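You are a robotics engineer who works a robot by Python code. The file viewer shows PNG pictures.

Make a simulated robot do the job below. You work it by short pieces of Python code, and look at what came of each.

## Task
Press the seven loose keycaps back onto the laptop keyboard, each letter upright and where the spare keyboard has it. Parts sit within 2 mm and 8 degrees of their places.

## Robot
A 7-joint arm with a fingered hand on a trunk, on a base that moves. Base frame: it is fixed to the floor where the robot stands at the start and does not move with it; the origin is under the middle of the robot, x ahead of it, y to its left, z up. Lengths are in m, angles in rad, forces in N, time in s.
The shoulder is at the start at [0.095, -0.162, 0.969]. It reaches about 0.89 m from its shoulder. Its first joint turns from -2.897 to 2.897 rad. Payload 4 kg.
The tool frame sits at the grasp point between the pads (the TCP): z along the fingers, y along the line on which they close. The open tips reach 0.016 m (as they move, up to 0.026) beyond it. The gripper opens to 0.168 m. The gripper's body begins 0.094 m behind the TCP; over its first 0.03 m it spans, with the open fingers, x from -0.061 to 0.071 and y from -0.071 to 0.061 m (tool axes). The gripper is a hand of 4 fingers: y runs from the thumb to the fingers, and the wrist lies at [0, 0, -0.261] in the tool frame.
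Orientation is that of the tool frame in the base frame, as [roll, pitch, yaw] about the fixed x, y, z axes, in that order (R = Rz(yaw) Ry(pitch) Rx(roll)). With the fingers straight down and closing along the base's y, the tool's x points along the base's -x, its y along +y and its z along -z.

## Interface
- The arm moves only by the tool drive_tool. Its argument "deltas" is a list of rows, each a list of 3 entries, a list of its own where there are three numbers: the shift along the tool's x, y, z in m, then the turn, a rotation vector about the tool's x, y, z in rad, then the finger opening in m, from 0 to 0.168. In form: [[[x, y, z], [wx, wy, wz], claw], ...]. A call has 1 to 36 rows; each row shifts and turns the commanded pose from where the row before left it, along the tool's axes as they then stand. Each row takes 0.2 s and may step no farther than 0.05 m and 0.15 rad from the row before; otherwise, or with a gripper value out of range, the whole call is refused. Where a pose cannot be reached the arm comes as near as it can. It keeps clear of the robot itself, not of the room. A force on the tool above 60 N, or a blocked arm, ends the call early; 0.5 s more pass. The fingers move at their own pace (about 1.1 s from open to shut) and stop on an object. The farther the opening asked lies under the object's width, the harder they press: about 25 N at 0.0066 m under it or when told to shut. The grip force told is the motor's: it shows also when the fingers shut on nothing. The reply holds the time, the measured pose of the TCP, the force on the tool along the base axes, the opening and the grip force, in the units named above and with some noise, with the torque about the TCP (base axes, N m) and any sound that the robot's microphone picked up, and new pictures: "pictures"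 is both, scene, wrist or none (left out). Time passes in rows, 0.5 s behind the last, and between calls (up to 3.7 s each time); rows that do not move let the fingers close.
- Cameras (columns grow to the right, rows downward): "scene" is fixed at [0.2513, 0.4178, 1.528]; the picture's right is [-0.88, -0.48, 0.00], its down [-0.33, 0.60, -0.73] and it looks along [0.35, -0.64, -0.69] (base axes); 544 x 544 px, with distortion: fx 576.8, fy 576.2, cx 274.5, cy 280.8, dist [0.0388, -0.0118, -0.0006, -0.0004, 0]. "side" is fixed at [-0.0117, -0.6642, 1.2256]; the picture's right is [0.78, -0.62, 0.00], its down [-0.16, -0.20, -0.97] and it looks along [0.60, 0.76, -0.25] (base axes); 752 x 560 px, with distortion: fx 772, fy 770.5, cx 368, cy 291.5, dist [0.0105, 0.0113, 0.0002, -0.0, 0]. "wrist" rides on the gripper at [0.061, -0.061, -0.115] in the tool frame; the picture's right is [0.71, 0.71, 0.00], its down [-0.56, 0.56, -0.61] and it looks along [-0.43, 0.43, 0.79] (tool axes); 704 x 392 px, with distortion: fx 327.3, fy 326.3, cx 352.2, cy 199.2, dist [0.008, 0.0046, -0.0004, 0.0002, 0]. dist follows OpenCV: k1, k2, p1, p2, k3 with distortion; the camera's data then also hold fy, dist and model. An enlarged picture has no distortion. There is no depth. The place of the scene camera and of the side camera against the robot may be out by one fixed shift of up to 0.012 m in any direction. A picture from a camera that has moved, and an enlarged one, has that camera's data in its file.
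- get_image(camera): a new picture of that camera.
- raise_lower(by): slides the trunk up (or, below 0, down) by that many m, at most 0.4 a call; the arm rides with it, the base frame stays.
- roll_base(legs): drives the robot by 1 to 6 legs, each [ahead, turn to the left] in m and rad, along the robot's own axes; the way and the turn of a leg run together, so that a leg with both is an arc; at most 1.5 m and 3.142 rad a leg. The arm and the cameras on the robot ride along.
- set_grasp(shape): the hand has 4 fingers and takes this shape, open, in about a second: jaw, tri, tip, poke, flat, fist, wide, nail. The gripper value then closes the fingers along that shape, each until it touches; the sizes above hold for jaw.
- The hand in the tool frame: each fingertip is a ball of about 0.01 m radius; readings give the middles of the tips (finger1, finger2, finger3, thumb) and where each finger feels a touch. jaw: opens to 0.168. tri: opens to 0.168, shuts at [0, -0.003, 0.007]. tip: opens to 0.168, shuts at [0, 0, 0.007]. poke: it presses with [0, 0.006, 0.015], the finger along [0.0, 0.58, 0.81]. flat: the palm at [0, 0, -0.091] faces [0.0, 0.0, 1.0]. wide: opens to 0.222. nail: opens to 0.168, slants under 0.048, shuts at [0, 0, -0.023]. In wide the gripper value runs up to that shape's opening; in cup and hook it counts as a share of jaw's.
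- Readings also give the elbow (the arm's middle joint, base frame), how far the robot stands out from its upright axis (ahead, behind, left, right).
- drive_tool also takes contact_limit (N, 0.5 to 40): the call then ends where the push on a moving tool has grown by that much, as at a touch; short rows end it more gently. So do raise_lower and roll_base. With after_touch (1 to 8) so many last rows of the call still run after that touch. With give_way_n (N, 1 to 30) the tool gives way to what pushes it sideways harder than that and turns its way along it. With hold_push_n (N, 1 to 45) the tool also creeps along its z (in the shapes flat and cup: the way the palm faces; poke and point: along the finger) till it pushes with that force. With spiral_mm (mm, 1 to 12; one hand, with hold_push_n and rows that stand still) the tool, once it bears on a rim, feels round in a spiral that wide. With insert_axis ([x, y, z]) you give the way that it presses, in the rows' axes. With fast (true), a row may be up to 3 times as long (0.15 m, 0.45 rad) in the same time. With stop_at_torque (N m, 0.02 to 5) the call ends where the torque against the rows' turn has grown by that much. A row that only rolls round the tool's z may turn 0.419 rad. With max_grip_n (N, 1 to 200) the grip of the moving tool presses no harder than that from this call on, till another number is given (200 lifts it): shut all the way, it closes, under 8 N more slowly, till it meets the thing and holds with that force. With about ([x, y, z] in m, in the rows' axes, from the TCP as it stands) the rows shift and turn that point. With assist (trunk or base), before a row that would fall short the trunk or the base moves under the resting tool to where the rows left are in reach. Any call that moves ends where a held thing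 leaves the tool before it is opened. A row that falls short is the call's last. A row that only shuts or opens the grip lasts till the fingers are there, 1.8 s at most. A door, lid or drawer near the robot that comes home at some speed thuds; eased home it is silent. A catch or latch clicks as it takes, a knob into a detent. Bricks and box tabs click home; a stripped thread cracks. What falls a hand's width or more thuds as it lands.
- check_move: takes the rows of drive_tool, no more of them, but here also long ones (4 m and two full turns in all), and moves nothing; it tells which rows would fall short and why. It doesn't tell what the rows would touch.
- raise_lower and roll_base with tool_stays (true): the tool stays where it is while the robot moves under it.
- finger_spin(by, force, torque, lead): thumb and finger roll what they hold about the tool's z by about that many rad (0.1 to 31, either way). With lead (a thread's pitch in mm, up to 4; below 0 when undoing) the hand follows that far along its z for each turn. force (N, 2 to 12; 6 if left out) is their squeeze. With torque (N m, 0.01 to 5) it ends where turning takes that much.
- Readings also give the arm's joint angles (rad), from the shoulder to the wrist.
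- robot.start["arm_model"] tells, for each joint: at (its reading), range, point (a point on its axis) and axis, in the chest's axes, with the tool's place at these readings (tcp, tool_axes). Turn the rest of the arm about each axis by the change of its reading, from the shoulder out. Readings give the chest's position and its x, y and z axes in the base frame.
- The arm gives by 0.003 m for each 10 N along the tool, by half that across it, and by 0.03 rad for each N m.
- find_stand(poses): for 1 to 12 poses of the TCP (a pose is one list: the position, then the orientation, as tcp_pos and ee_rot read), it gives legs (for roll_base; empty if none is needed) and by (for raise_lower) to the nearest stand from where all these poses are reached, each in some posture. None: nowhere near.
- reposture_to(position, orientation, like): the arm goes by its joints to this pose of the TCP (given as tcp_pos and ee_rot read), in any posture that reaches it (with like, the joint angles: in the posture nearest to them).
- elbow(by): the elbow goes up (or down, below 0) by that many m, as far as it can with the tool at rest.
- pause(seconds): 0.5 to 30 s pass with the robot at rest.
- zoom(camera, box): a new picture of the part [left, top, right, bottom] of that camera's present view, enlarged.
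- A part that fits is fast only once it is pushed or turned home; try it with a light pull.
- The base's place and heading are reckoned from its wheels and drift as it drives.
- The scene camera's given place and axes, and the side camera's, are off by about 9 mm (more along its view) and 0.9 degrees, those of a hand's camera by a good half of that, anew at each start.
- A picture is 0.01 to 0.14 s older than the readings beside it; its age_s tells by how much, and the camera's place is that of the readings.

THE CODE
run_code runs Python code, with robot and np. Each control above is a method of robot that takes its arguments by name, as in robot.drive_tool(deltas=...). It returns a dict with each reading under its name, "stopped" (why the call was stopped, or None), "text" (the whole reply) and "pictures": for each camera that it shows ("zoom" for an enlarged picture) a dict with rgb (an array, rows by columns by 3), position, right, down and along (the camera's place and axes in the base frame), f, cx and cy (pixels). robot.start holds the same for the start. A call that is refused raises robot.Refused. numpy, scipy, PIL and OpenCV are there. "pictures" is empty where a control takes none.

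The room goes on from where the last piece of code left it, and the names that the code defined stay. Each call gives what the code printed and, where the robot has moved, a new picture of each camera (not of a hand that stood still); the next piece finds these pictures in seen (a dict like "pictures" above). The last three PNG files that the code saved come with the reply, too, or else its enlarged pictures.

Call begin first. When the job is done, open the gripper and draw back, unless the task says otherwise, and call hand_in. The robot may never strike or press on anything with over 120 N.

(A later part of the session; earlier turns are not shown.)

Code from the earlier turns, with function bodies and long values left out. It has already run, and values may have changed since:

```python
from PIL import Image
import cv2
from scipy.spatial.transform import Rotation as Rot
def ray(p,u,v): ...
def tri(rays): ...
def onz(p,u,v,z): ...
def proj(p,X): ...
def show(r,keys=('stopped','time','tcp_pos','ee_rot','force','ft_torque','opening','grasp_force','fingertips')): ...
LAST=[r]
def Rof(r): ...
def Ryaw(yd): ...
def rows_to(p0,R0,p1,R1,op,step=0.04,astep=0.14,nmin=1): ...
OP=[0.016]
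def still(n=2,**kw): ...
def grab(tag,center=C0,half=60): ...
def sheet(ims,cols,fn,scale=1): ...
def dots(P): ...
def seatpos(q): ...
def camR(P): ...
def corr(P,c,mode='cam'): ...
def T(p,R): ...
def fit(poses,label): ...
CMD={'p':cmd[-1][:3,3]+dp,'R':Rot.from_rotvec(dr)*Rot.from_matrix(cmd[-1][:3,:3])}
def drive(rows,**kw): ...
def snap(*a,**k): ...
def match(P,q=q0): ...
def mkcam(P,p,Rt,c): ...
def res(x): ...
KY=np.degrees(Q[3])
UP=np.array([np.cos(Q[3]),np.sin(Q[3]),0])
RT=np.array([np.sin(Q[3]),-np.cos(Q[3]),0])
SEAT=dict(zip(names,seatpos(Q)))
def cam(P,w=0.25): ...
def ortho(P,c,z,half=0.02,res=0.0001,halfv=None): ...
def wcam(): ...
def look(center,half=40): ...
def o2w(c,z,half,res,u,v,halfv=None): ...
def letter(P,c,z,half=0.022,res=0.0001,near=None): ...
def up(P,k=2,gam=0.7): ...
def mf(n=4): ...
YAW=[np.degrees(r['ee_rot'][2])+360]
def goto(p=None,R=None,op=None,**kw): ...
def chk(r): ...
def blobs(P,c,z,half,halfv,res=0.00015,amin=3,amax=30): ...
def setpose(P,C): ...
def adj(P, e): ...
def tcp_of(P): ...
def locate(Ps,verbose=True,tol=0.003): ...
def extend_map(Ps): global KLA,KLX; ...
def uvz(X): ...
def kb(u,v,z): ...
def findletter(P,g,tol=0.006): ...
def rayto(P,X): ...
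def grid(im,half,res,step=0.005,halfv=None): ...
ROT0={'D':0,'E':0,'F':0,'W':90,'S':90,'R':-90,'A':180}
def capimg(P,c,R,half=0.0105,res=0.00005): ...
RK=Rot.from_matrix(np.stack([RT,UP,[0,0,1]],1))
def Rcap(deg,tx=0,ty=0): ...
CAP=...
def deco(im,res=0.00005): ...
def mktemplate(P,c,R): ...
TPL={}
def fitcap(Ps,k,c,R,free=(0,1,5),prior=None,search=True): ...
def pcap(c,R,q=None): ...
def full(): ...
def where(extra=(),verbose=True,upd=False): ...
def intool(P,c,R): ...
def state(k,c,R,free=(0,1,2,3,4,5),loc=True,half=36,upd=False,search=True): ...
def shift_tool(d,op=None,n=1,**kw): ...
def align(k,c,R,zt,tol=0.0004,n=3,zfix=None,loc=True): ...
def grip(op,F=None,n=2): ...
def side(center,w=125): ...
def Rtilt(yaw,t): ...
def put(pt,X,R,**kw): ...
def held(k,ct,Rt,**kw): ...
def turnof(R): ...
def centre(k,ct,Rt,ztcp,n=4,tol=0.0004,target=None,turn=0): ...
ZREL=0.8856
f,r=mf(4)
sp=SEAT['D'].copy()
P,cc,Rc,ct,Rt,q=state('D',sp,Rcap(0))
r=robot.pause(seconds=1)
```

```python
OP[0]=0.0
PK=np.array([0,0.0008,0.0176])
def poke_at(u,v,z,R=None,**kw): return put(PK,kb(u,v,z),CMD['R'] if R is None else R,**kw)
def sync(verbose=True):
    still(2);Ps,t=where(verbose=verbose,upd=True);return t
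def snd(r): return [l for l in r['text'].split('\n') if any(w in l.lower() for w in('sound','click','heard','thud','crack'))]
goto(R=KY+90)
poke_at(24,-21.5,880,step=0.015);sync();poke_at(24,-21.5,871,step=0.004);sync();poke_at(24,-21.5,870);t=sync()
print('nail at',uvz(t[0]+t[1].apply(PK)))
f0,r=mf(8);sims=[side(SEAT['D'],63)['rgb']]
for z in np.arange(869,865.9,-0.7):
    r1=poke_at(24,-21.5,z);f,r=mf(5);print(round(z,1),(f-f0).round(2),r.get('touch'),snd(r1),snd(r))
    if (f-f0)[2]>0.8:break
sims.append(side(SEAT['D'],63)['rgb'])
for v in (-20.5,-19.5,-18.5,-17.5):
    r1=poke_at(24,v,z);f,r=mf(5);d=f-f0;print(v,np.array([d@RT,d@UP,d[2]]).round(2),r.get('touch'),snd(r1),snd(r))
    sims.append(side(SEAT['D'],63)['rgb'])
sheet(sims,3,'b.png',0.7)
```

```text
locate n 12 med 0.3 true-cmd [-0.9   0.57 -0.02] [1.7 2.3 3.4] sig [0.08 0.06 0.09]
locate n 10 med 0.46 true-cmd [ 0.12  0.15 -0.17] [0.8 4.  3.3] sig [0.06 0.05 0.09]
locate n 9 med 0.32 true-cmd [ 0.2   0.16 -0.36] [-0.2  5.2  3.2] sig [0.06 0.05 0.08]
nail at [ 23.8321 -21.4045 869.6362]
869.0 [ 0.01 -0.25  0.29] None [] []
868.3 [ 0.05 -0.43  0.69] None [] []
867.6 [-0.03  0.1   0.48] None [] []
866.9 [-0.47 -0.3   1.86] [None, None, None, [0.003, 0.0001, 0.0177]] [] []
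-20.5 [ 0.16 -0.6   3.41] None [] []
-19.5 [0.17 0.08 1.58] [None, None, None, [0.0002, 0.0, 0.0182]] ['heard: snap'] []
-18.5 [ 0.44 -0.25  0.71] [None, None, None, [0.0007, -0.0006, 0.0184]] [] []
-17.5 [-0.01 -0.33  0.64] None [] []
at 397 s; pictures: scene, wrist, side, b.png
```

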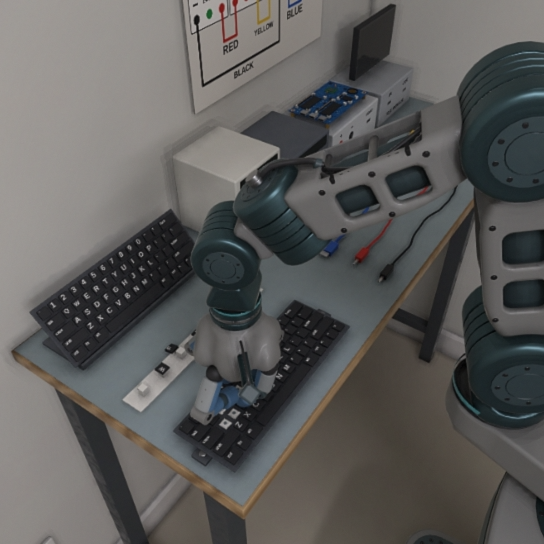

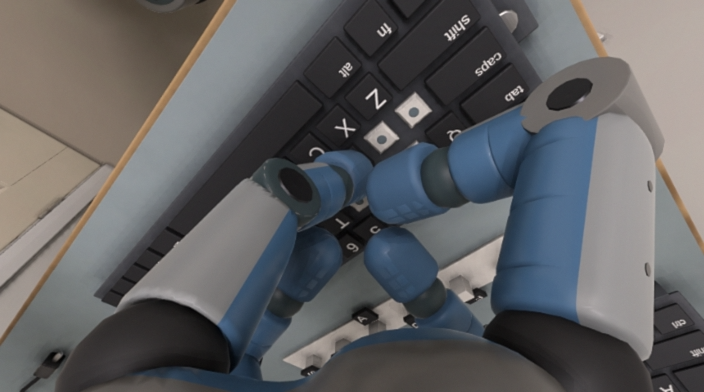

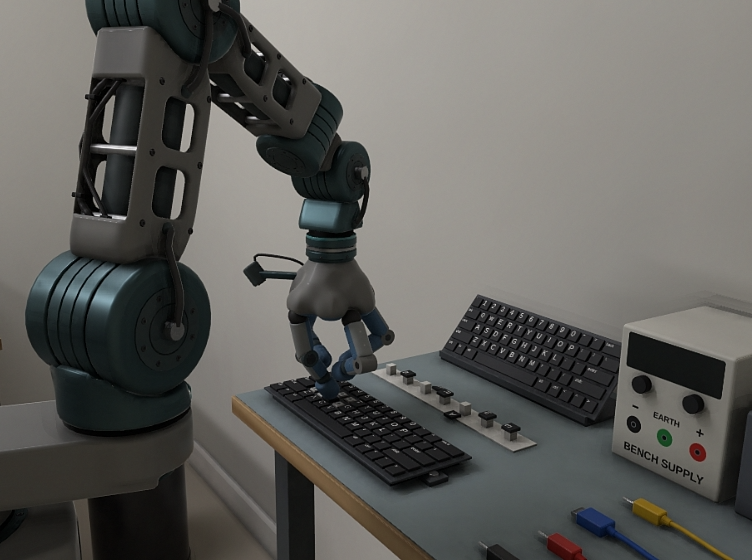

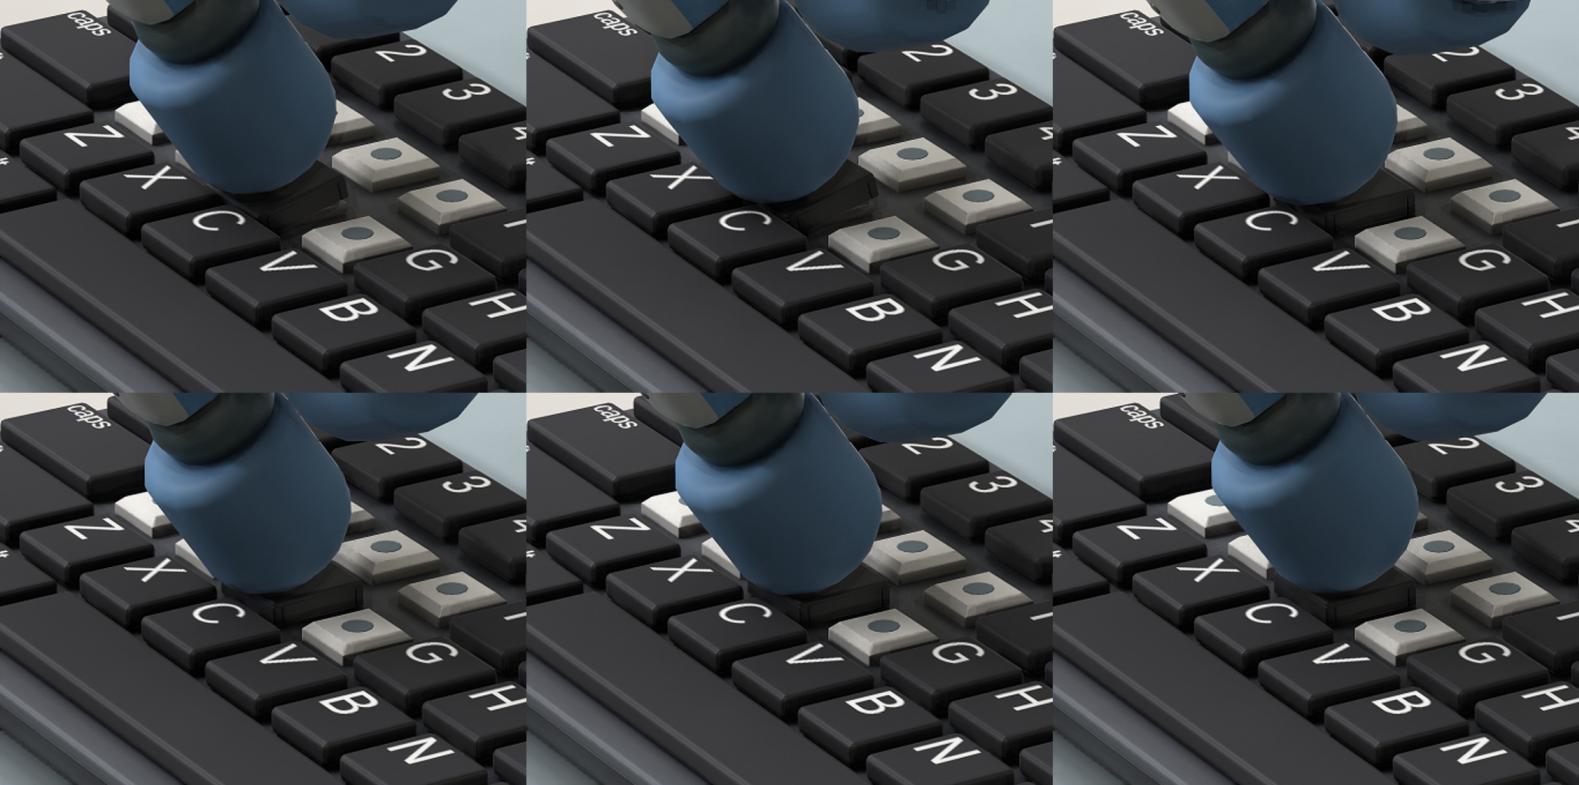

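```python
poke_at(24,-17.5,875,step=0.003);poke_at(24,-19,915,step=0.015);still(2)
def seatz(k,z=0.867):
    s_=SEAT[k].copy();s_[2]=z;return s_
P,cc,Rc,ct,Rt,q=state('D',seatz('D'),Rcap(0),upd=True);print('seat',uvz(SEAT['D']))
Image.fromarray(up(side(SEAT['D'],80))).save('b.png');Image.fromarray(up(P)).save('a.png')
```

```text
D uvz [ 24.11 -18.81 866.42] turn 0.5 normal [ 0.2 -0. ] q 1.0 | in tool [ 1.15  1.72 66.45] tcp [ 25.33 -20.34 932.87]
seat [ 23.7787 -19.0192 865.4301]
at 399 s; pictures: scene, wrist, side, b.png, a.png
```

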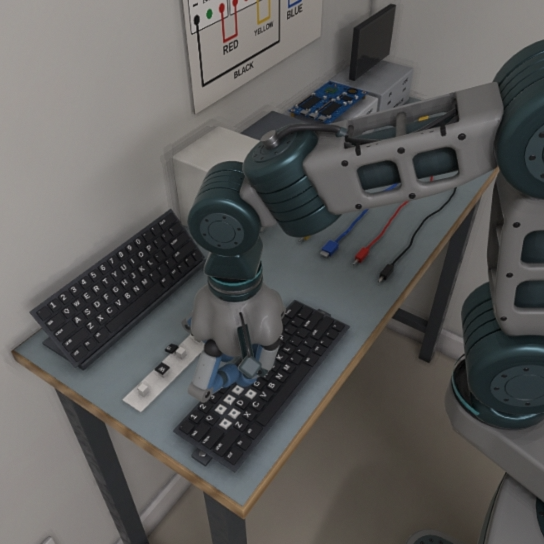

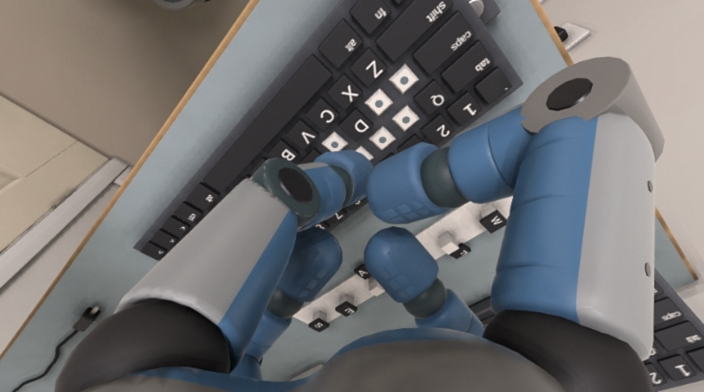

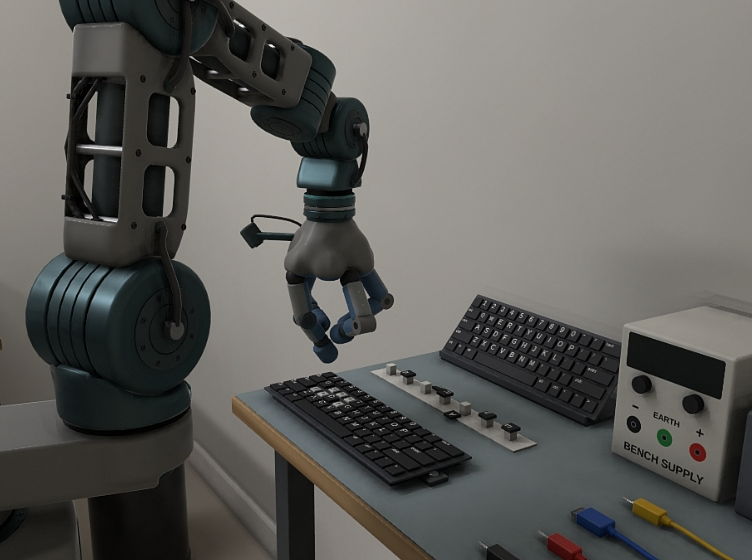

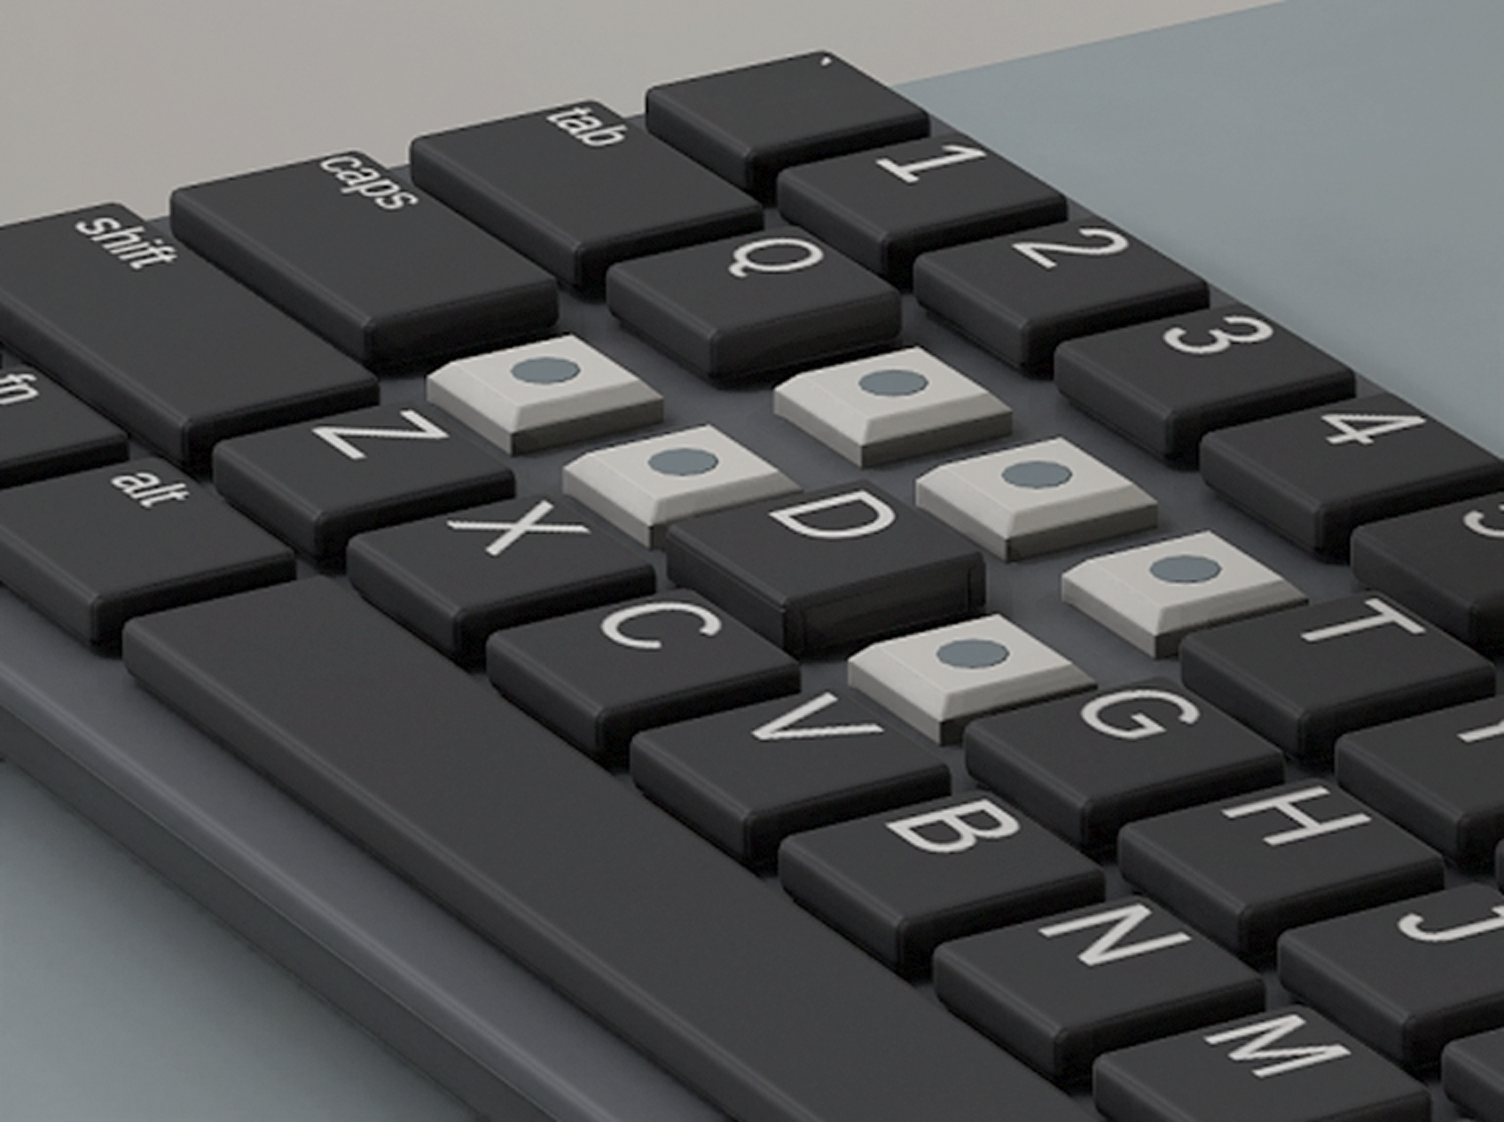

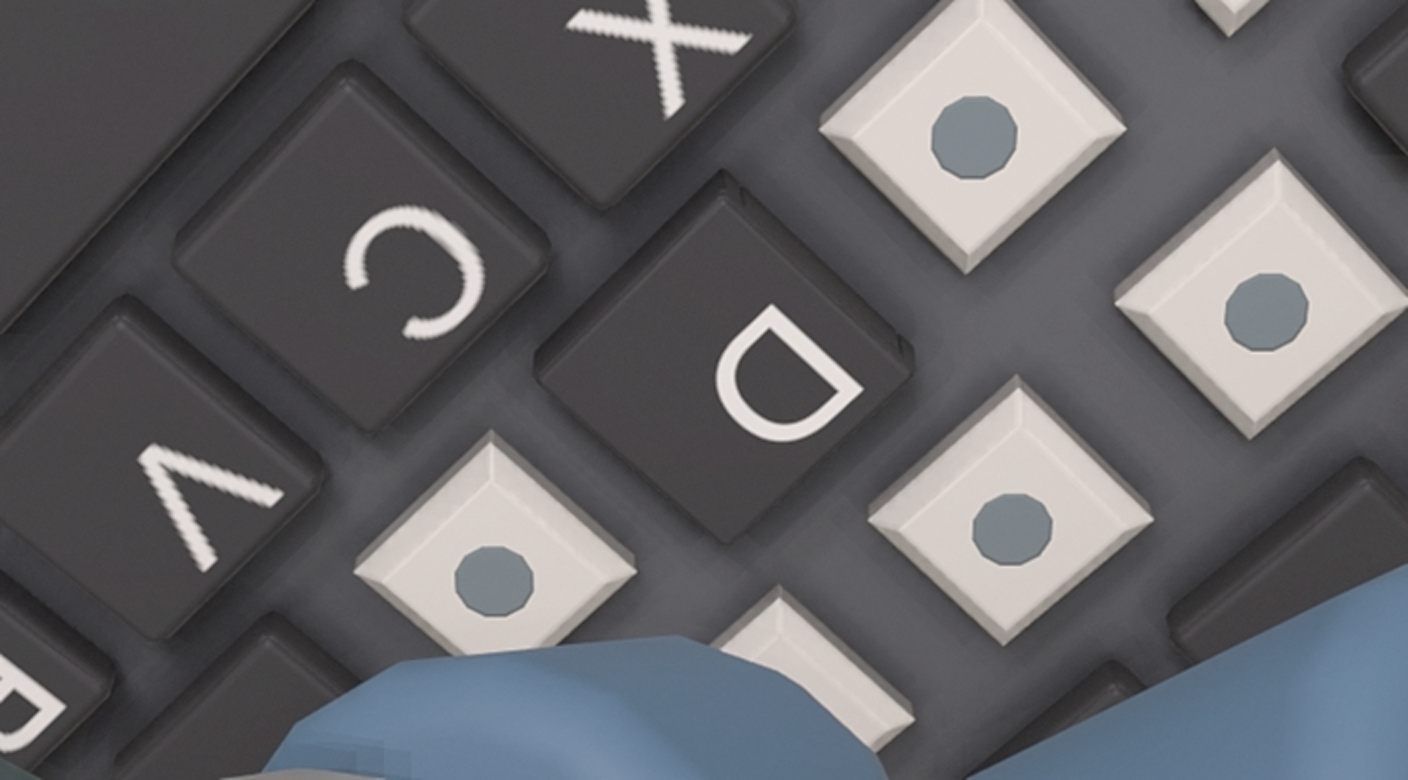

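```python
def shape(sh):
    r=robot.set_grasp(shape=sh);LAST[0]=r;OP[0]=0.0 if sh=='poke' else 0.168;return r
def pick_post(k,yaw,zt=0.0072,loc=True):
    c=CAP[k];R0=Rcap(ROT0[k])
    goto([c[0],c[1],0.94],yaw,0.024);goto([c[0],c[1],0.892],step=0.01);still(2)
    P,cc,Rc,ct=align(k,c,R0,0.024,n=1,tol=0.0002,loc=loc)
    P,cc,Rc,ct=align(k,c,R0,zt,n=4,tol=0.0005,loc=loc)
    grip(0.018);grip(0.012,2)
    shift_tool([0,0,-0.002],n=2);robot.pause(seconds=4)
    P,cc,Rc,ct,Rt,q=state(k,cc+[0,0,0.002],Rc,loc=loc)
    robot.pause(seconds=4)
    P,cc,Rc,ct,Rt,q=state(k,cc,Rc,loc=loc)
    return P,cc,Rc,ct,Rt,q
goto(CMD['p']+[0,0,0.03]);shape('tip')
P,cc,Rc,ct,Rt,q=pick_post('E',KY+90)
Image.fromarray(up(side(CAP['E'],80))).save('b.png');Image.fromarray(P['rgb']).save('a.png')
```

```text
E uvz [166.54 111.91 867.01] turn -0.5 normal [0. 0.] q 0.997 | in tool [-1.47  0.51 25.04] tcp [165.06 111.4  892.05]
E uvz [167.2  111.44 867.36] turn -0.4 normal [0. 0.] q 0.997 | in tool [-0.61 -0.11 23.93] tcp [166.6  111.56 891.29]
E uvz [166.82 110.82 867.46] turn -0.4 normal [0. 0.] q 0.999 | in tool [ 0.45 -0.55  6.83] tcp [167.26 111.37 874.29]
E uvz [166.55 111.09 867.4 ] turn -0.4 normal [0. 0.] q 0.999 | in tool [0.26 0.45 7.22] tcp [166.81 110.64 874.62]
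op 0.018 -> 0.0238 gf 2.0 F [0.06, 0.12, 0.2] tips [-0.0006, 0.0175, 0.0047] [0.0001, -0.019, 0.0061] idle [0.1191, 0.0004, -0.0083] touch None
op 0.012 -> 0.0148 gf 2.3 F [0.09, -0.16, 0.21] tips [0.0, 0.0161, 0.0055] [0.0002, -0.0158, 0.006] idle [0.1156, -0.0001, -0.006] touch [None, [-0.0001, 0.0077, 0.0063], None, [0.0, -0.0073, 0.0072]]
E uvz [166.87 110.67 868.75] turn -0.3 normal [ 0.3 -0.8] q 0.997 | in tool [ 0.04 -0.18  7.79] tcp [166.91 110.85 876.54]
E uvz [166.96 111.37 868.39] turn -0.2 normal [0.4 0.5] q 0.994 | in tool [-0.05  0.52  8.15] tcp [166.91 110.85 876.54]
at 427 s; pictures: scene, wrist, side, b.png, a.png
```

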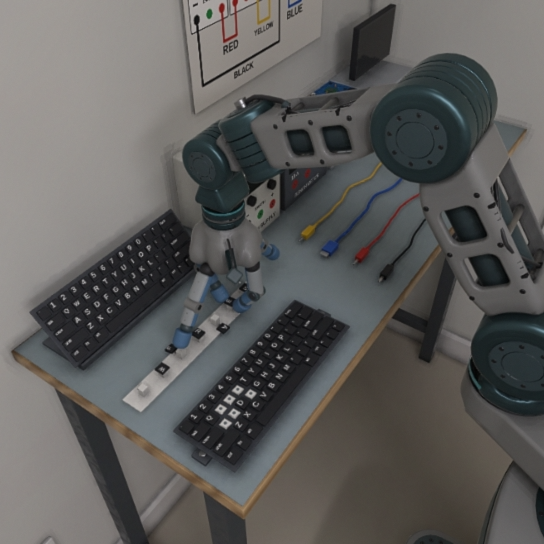

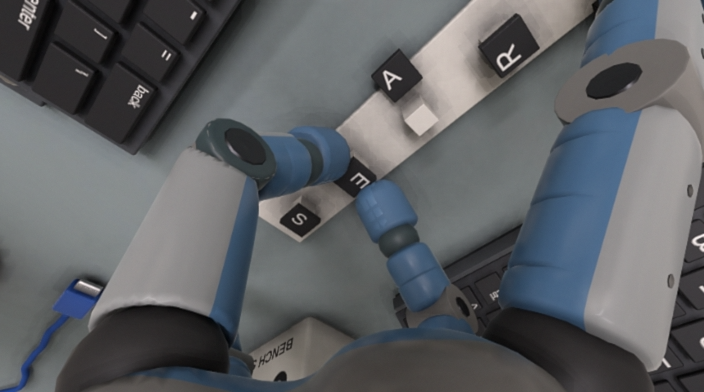

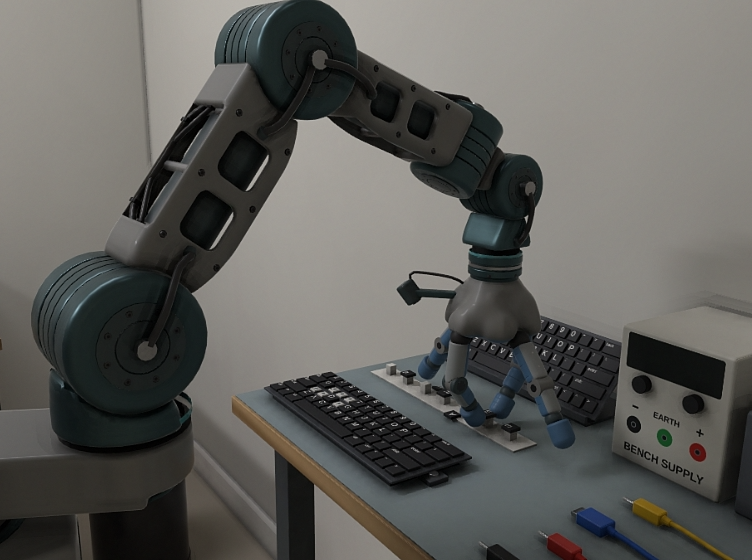

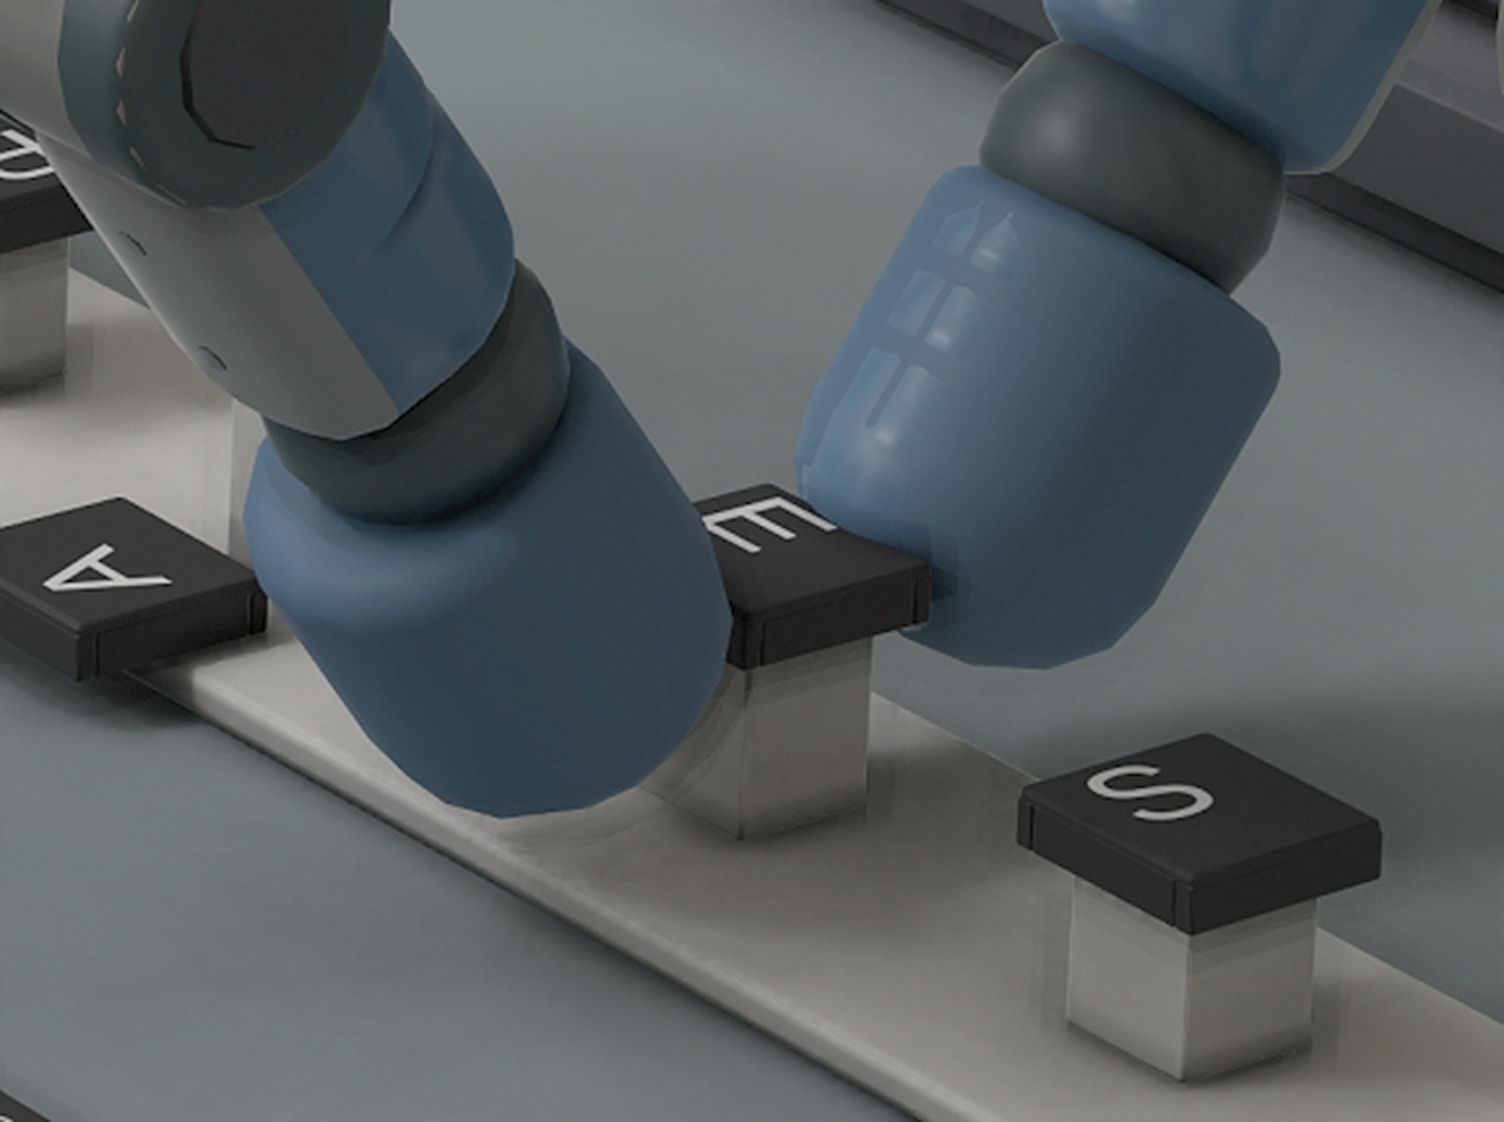

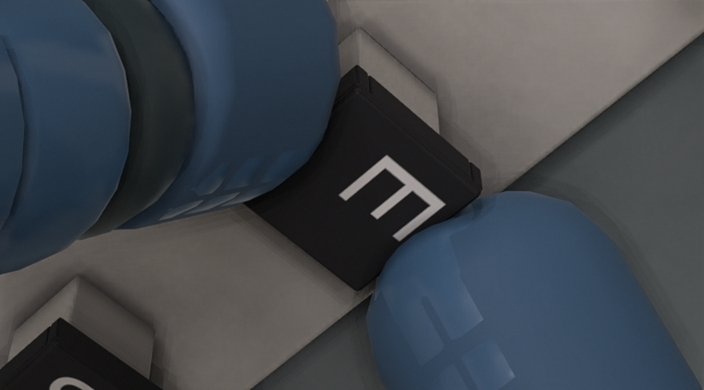

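```python
for k,dx in {'D':0.33,'E':0.3,'R':0.1,'A':-0.15,'F':0.3}.items():
    TPL[k]=cv2.warpAffine(TPL[k],np.array([[1,0,dx/0.05],[0,1,0.]]),TPL[k].shape)
def carry(k,ct,Rt,yaw):
    goto([CMD['p'][0],CMD['p'][1],0.898],step=0.004)
    if abs(yaw-YAW[0])>20:
        goto(kb(max(20,uvz(CMD['p'])[0]-60),40,915),step=0.01)
        goto([SEAT[k][0],SEAT[k][1],0.915],yaw,step=0.01,astep=0.1)
    else: goto([SEAT[k][0],SEAT[k][1],0.898],yaw,step=0.01)
    goto([SEAT[k][0],SEAT[k][1],0.890],step=0.004);r=still(2);print(r['opening'],r['grasp_force'],r['joint angles'])
    P,cc,Rc,ct,Rt=centre(k,ct,Rt,0.8875,n=2)
    P,cc,Rc,ct,Rt=centre(k,ct,Rt,0.8858,n=4,tol=0.0005)
    f,r=mf(4);print(f,r.get('touch'))
    return P,cc,Rc,ct,Rt
def release(k,op=0.019):
    r=drive([[[0,0,0],[0,0,0],op]]*3);print(snd(r));r=still(2);print(r['opening'],r['grasp_force'],r['fingertips'][1],r['fingertips'][3])
    out=state(k,seatz(k,0.8675),Rcap(0));print('seat',uvz(SEAT[k]))
    Image.fromarray(up(side(SEAT[k],80))).save('b.png');Image.fromarray(out[0]['rgb']).save('a.png')
    return out
P,cc,Rc,ct,Rt=carry('E',ct,Rt,KY+90)
P,cc,Rc,ct,Rt,q=release('E')
```

```text
0.0126 1.8 [0.349, -0.67, 0.182, 2.053, 0.002, 0.909, 0.429]
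E uvz [ 17.78   1.42 882.01] turn -0.1 normal [0.3 0.9] q 0.994 | in tool [0.3  0.52 8.16] tcp [ 18.07   0.91 890.17]
   error u,v,z [ 1.25 -1.42 -2.67] turn 0.1
E uvz [ 18.96  -0.29 879.56] turn -0.0 normal [0.2 0.8] q 0.994 | in tool [0.24 0.57 8.29] tcp [ 19.2   -0.85 887.85]
   error u,v,z [ 0.06  0.29 -0.35] turn 0.0
E uvz [ 18.98  -0.28 879.53] turn -0.0 normal [0.1 0.8] q 0.994 | in tool [0.22 0.59 8.32] tcp [ 19.2   -0.85 887.85]
   error u,v,z [ 0.04  0.28 -2.05] turn 0.0
E uvz [ 18.85  -0.3  877.56] turn -0.0 normal [0.3 1. ] q 0.994 | in tool [0.28 0.55 8.22] tcp [ 19.12  -0.82 885.79]
   error u,v,z [0.18 0.3  0.01] turn 0.0
[-0.25  0.   -0.04] [None, [-0.0002, 0.0083, 0.0071], None, [-0.0003, -0.0069, 0.0072]]
[]
0.0189 0.2 [0.0, 0.0188, 0.007] [-0.0002, -0.0183, 0.0067]
E uvz [ 19.72   0.8  865.54] turn -0.3 normal [ 0.3 -0.8] q 0.996 | in tool [-0.6   1.63 20.26] tcp [ 19.13  -0.81 885.79]
seat [ 19.0229   0.     865.4301]
at 439 s; pictures: scene, wrist, side, b.png, a.png
```

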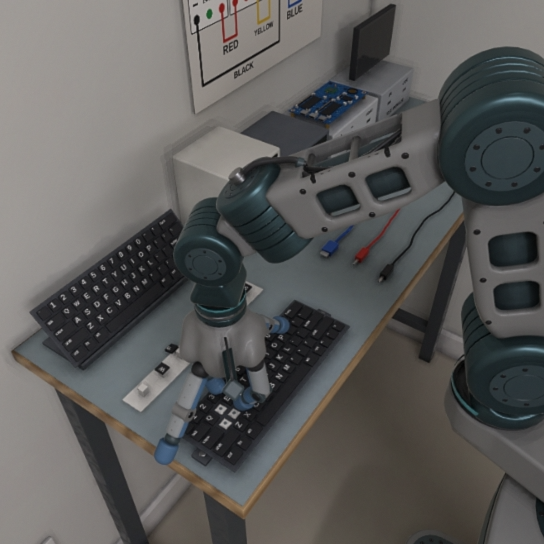

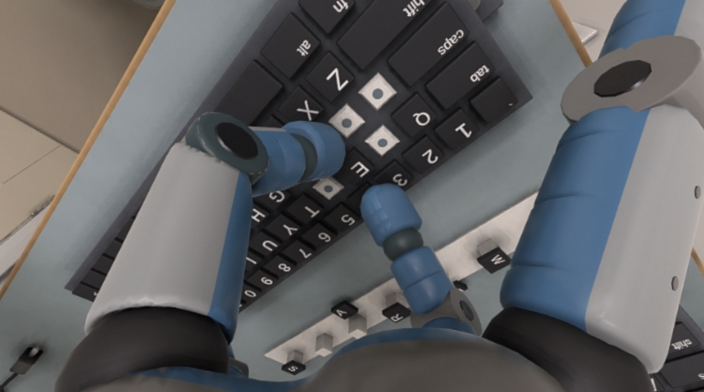

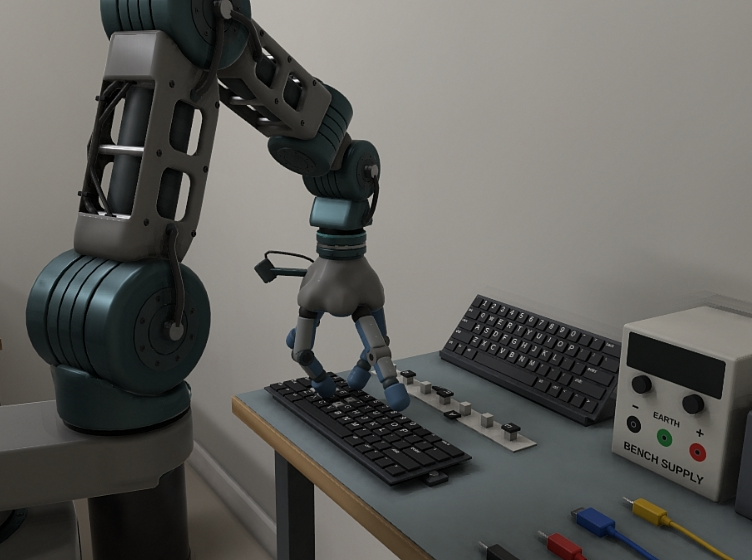

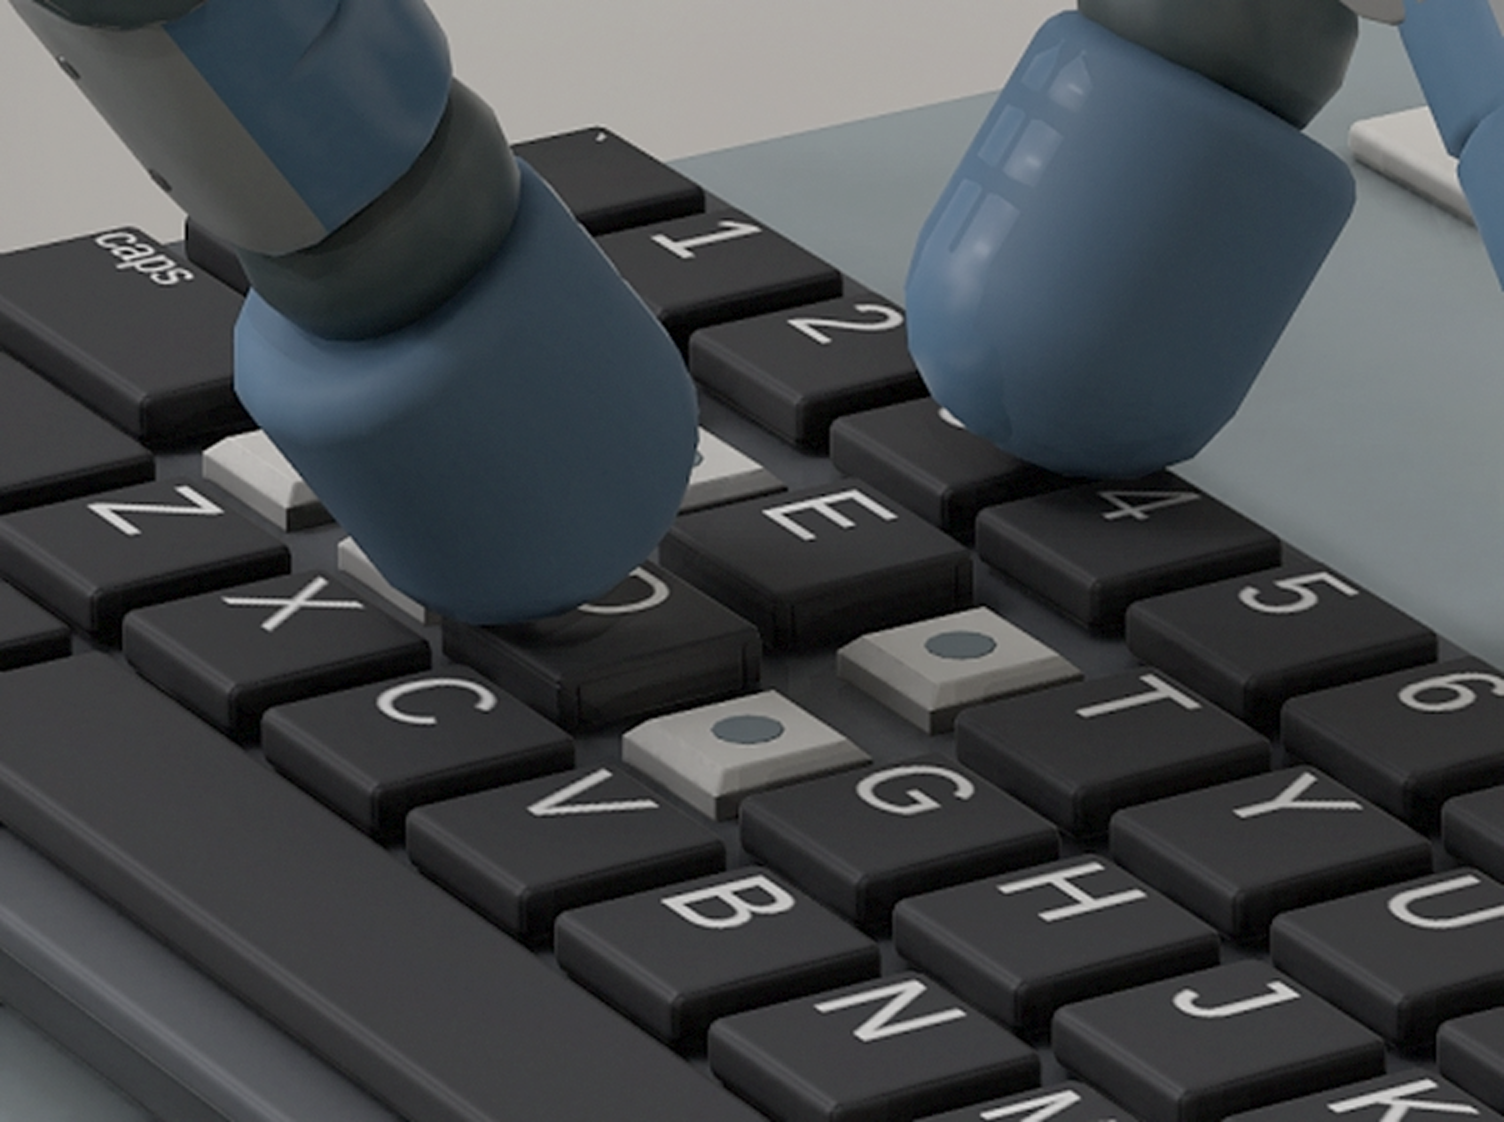

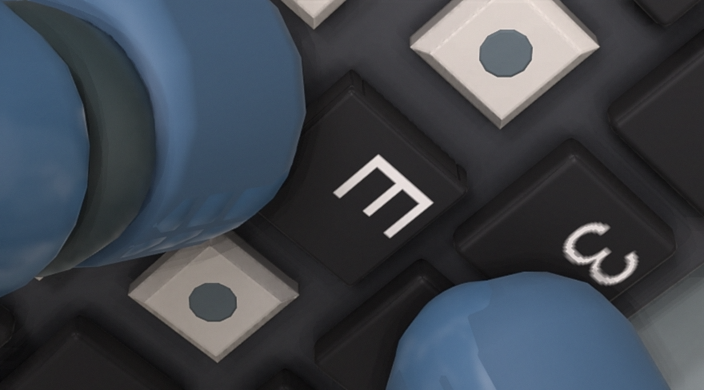

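```python
def press(k,fmax=9,prep=True):
    u,v,_=uvz(SEAT[k])
    if prep:
        goto(CMD['p']+[0,0,0.008],step=0.004);goto(CMD['p']+[0,0,0.05],step=0.02);shape('poke');robot.pause(seconds=1)
    y=KY+90*round((YAW[0]-KY)/90);goto(R=y)
    poke_at(u,v,880,step=0.015);sync(False);poke_at(u,v,871,step=0.004);t=sync(False);poke_at(u,v,869.5);t=sync(False)
    print('nail at',uvz(t[0]+t[1].apply(PK)).round(1))
    f0,r=mf(8);heard=[]
    for z in np.arange(868,861,-0.8):
        r1=poke_at(u,v,z);f,r=mf(4);h=snd(r1)+snd(r);heard+=h;print(round(z,1),(f-f0).round(2),r.get('touch') and r['touch'][3],h)
        if (f-f0)[2]>fmax or (heard and (f-f0)[2]>4):break
    poke_at(u,v,872,step=0.003);poke_at(u,v,915,step=0.015);still(2)
    out=state(k,seatz(k),Rcap(0),free=(0,1,3,4,5),upd=True);print('seat',uvz(SEAT[k]).round(2),heard)
    Image.fromarray(up(side(SEAT[k],80))).save('b.png')
    return out
out=press('E')
```

```text
nail at [ 19.1  -0.3 869.6]
868.0 [-0.34 -0.07 -0.09] None []
867.2 [-0.28 -0.12  0.05] None []
866.4 [-0.87  0.35  2.57] [0.001, 0.0, 0.0179] ['heard: snap']
865.6 [-1.58  1.55  5.32] [0.0002, 0.0001, 0.018] []
E uvz [ 18.9    0.03 867.  ] turn -0.5 normal [0.2 0.3] q 0.999 | in tool [ 0.79  1.66 65.29] tcp [ 19.65  -1.53 932.29]
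seat [ 19.02   0.   865.43] ['heard: snap']
at 458 s; pictures: scene, wrist, side, b.png
```

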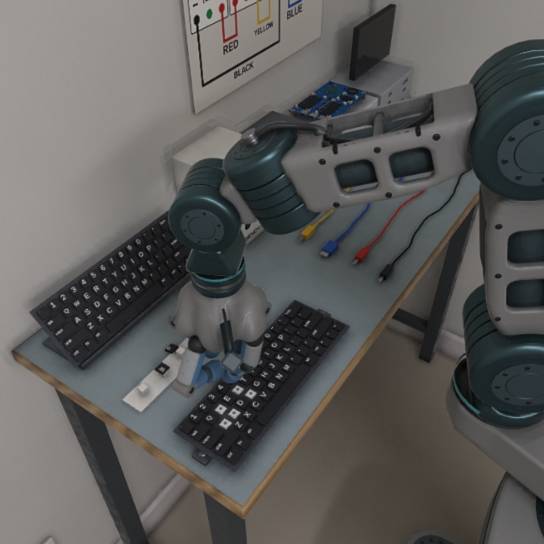

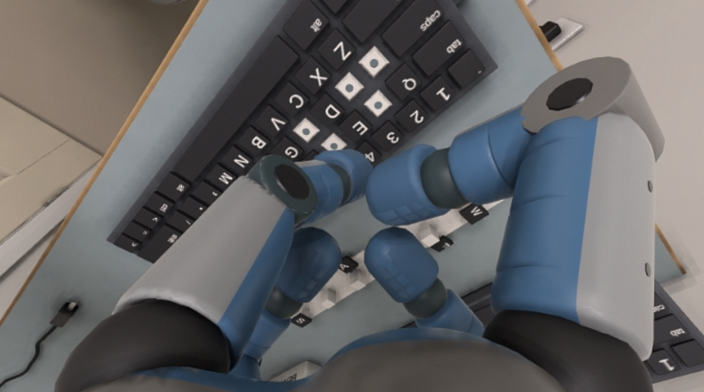

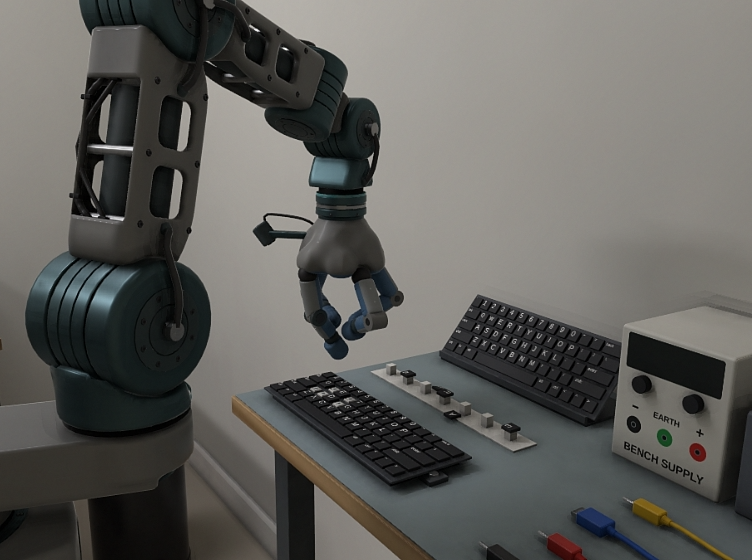

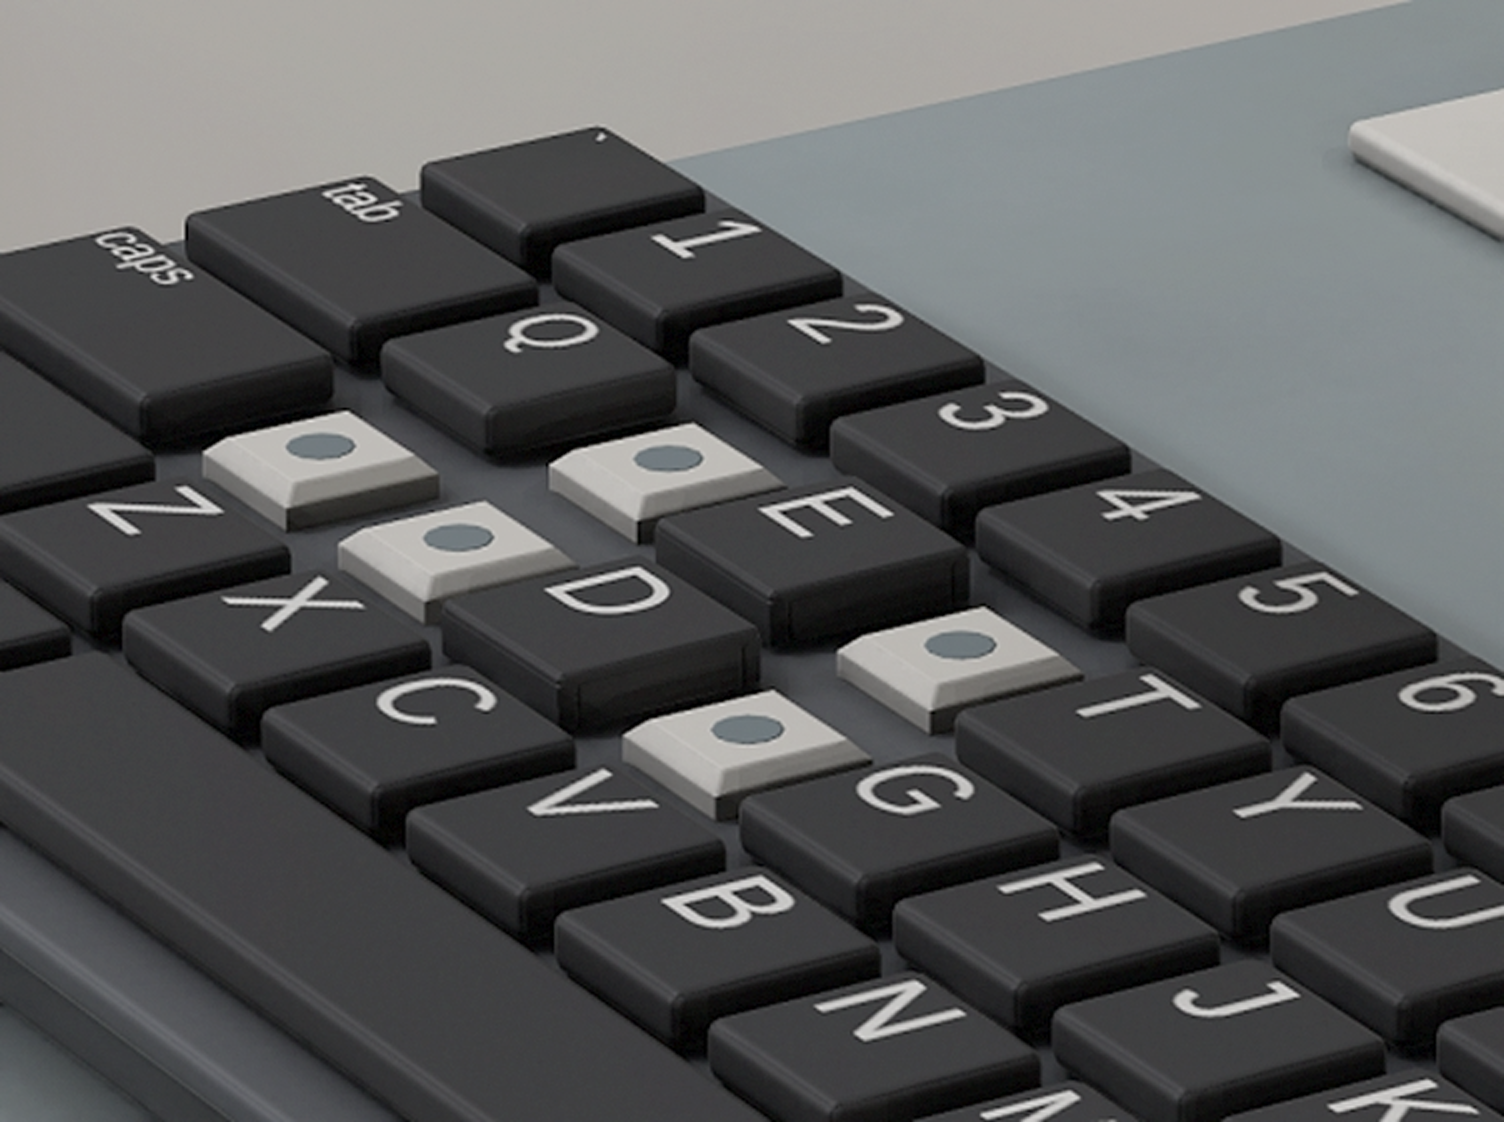

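```python
goto(CMD['p']+[0,0,0.03]);shape('tip')
P,cc,Rc,ct,Rt,q=pick_post('W',KY+90)
Image.fromarray(up(side(CAP['W'],80))).save('b.png');Image.fromarray(P['rgb']).save('a.png')
```

```text
W uvz [  5.36 111.17 868.3 ] turn 90.0 normal [0. 0.] q 0.99 | in tool [-0.43 -0.96 24.09] tcp [  4.92 112.2  892.39]
W uvz [  5.4  111.21 868.24] turn 90.0 normal [0. 0.] q 0.993 | in tool [ 0.04 -0.19 24.11] tcp [  5.44 111.46 892.35]
W uvz [  5.48 111.14 868.16] turn 90.0 normal [0. 0.] q 0.998 | in tool [-0.55  0.61  7.32] tcp [  4.92 110.53 875.48]
W uvz [  5.49 111.13 868.12] turn 90.0 normal [0. 0.] q 0.998 | in tool [ 0.28 -0.03  7.24] tcp [  5.75 111.17 875.36]
op 0.018 -> 0.0169 gf 0.0 F [-0.13, 0.19, 0.04] tips [0.0006, 0.0183, 0.0064] [0.0007, -0.0179, 0.0069] idle [0.1235, 0.0007, -0.0136] touch None
op 0.012 -> 0.0152 gf 2.1 F [0.07, -0.05, 0.21] tips [0.0003, 0.0159, 0.0064] [0.0, -0.0153, 0.0065] idle [0.1162, -0.0002, -0.0054] touch [None, [0.0001, 0.0079, 0.0071], None, [0.0002, -0.0081, 0.0067]]
W uvz [  6.07 111.92 869.29] turn 90.0 normal [-1.  -0.4] q 0.983 | in tool [-0.39  0.74  8.39] tcp [  5.67 111.19 877.68]
W uvz [  5.98 111.82 869.5 ] turn 89.8 normal [-1.  -0.2] q 0.983 | in tool [-0.3   0.64  8.18] tcp [  5.67 111.19 877.68]
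at 481 s; pictures: scene, wrist, side, b.png, a.png
```

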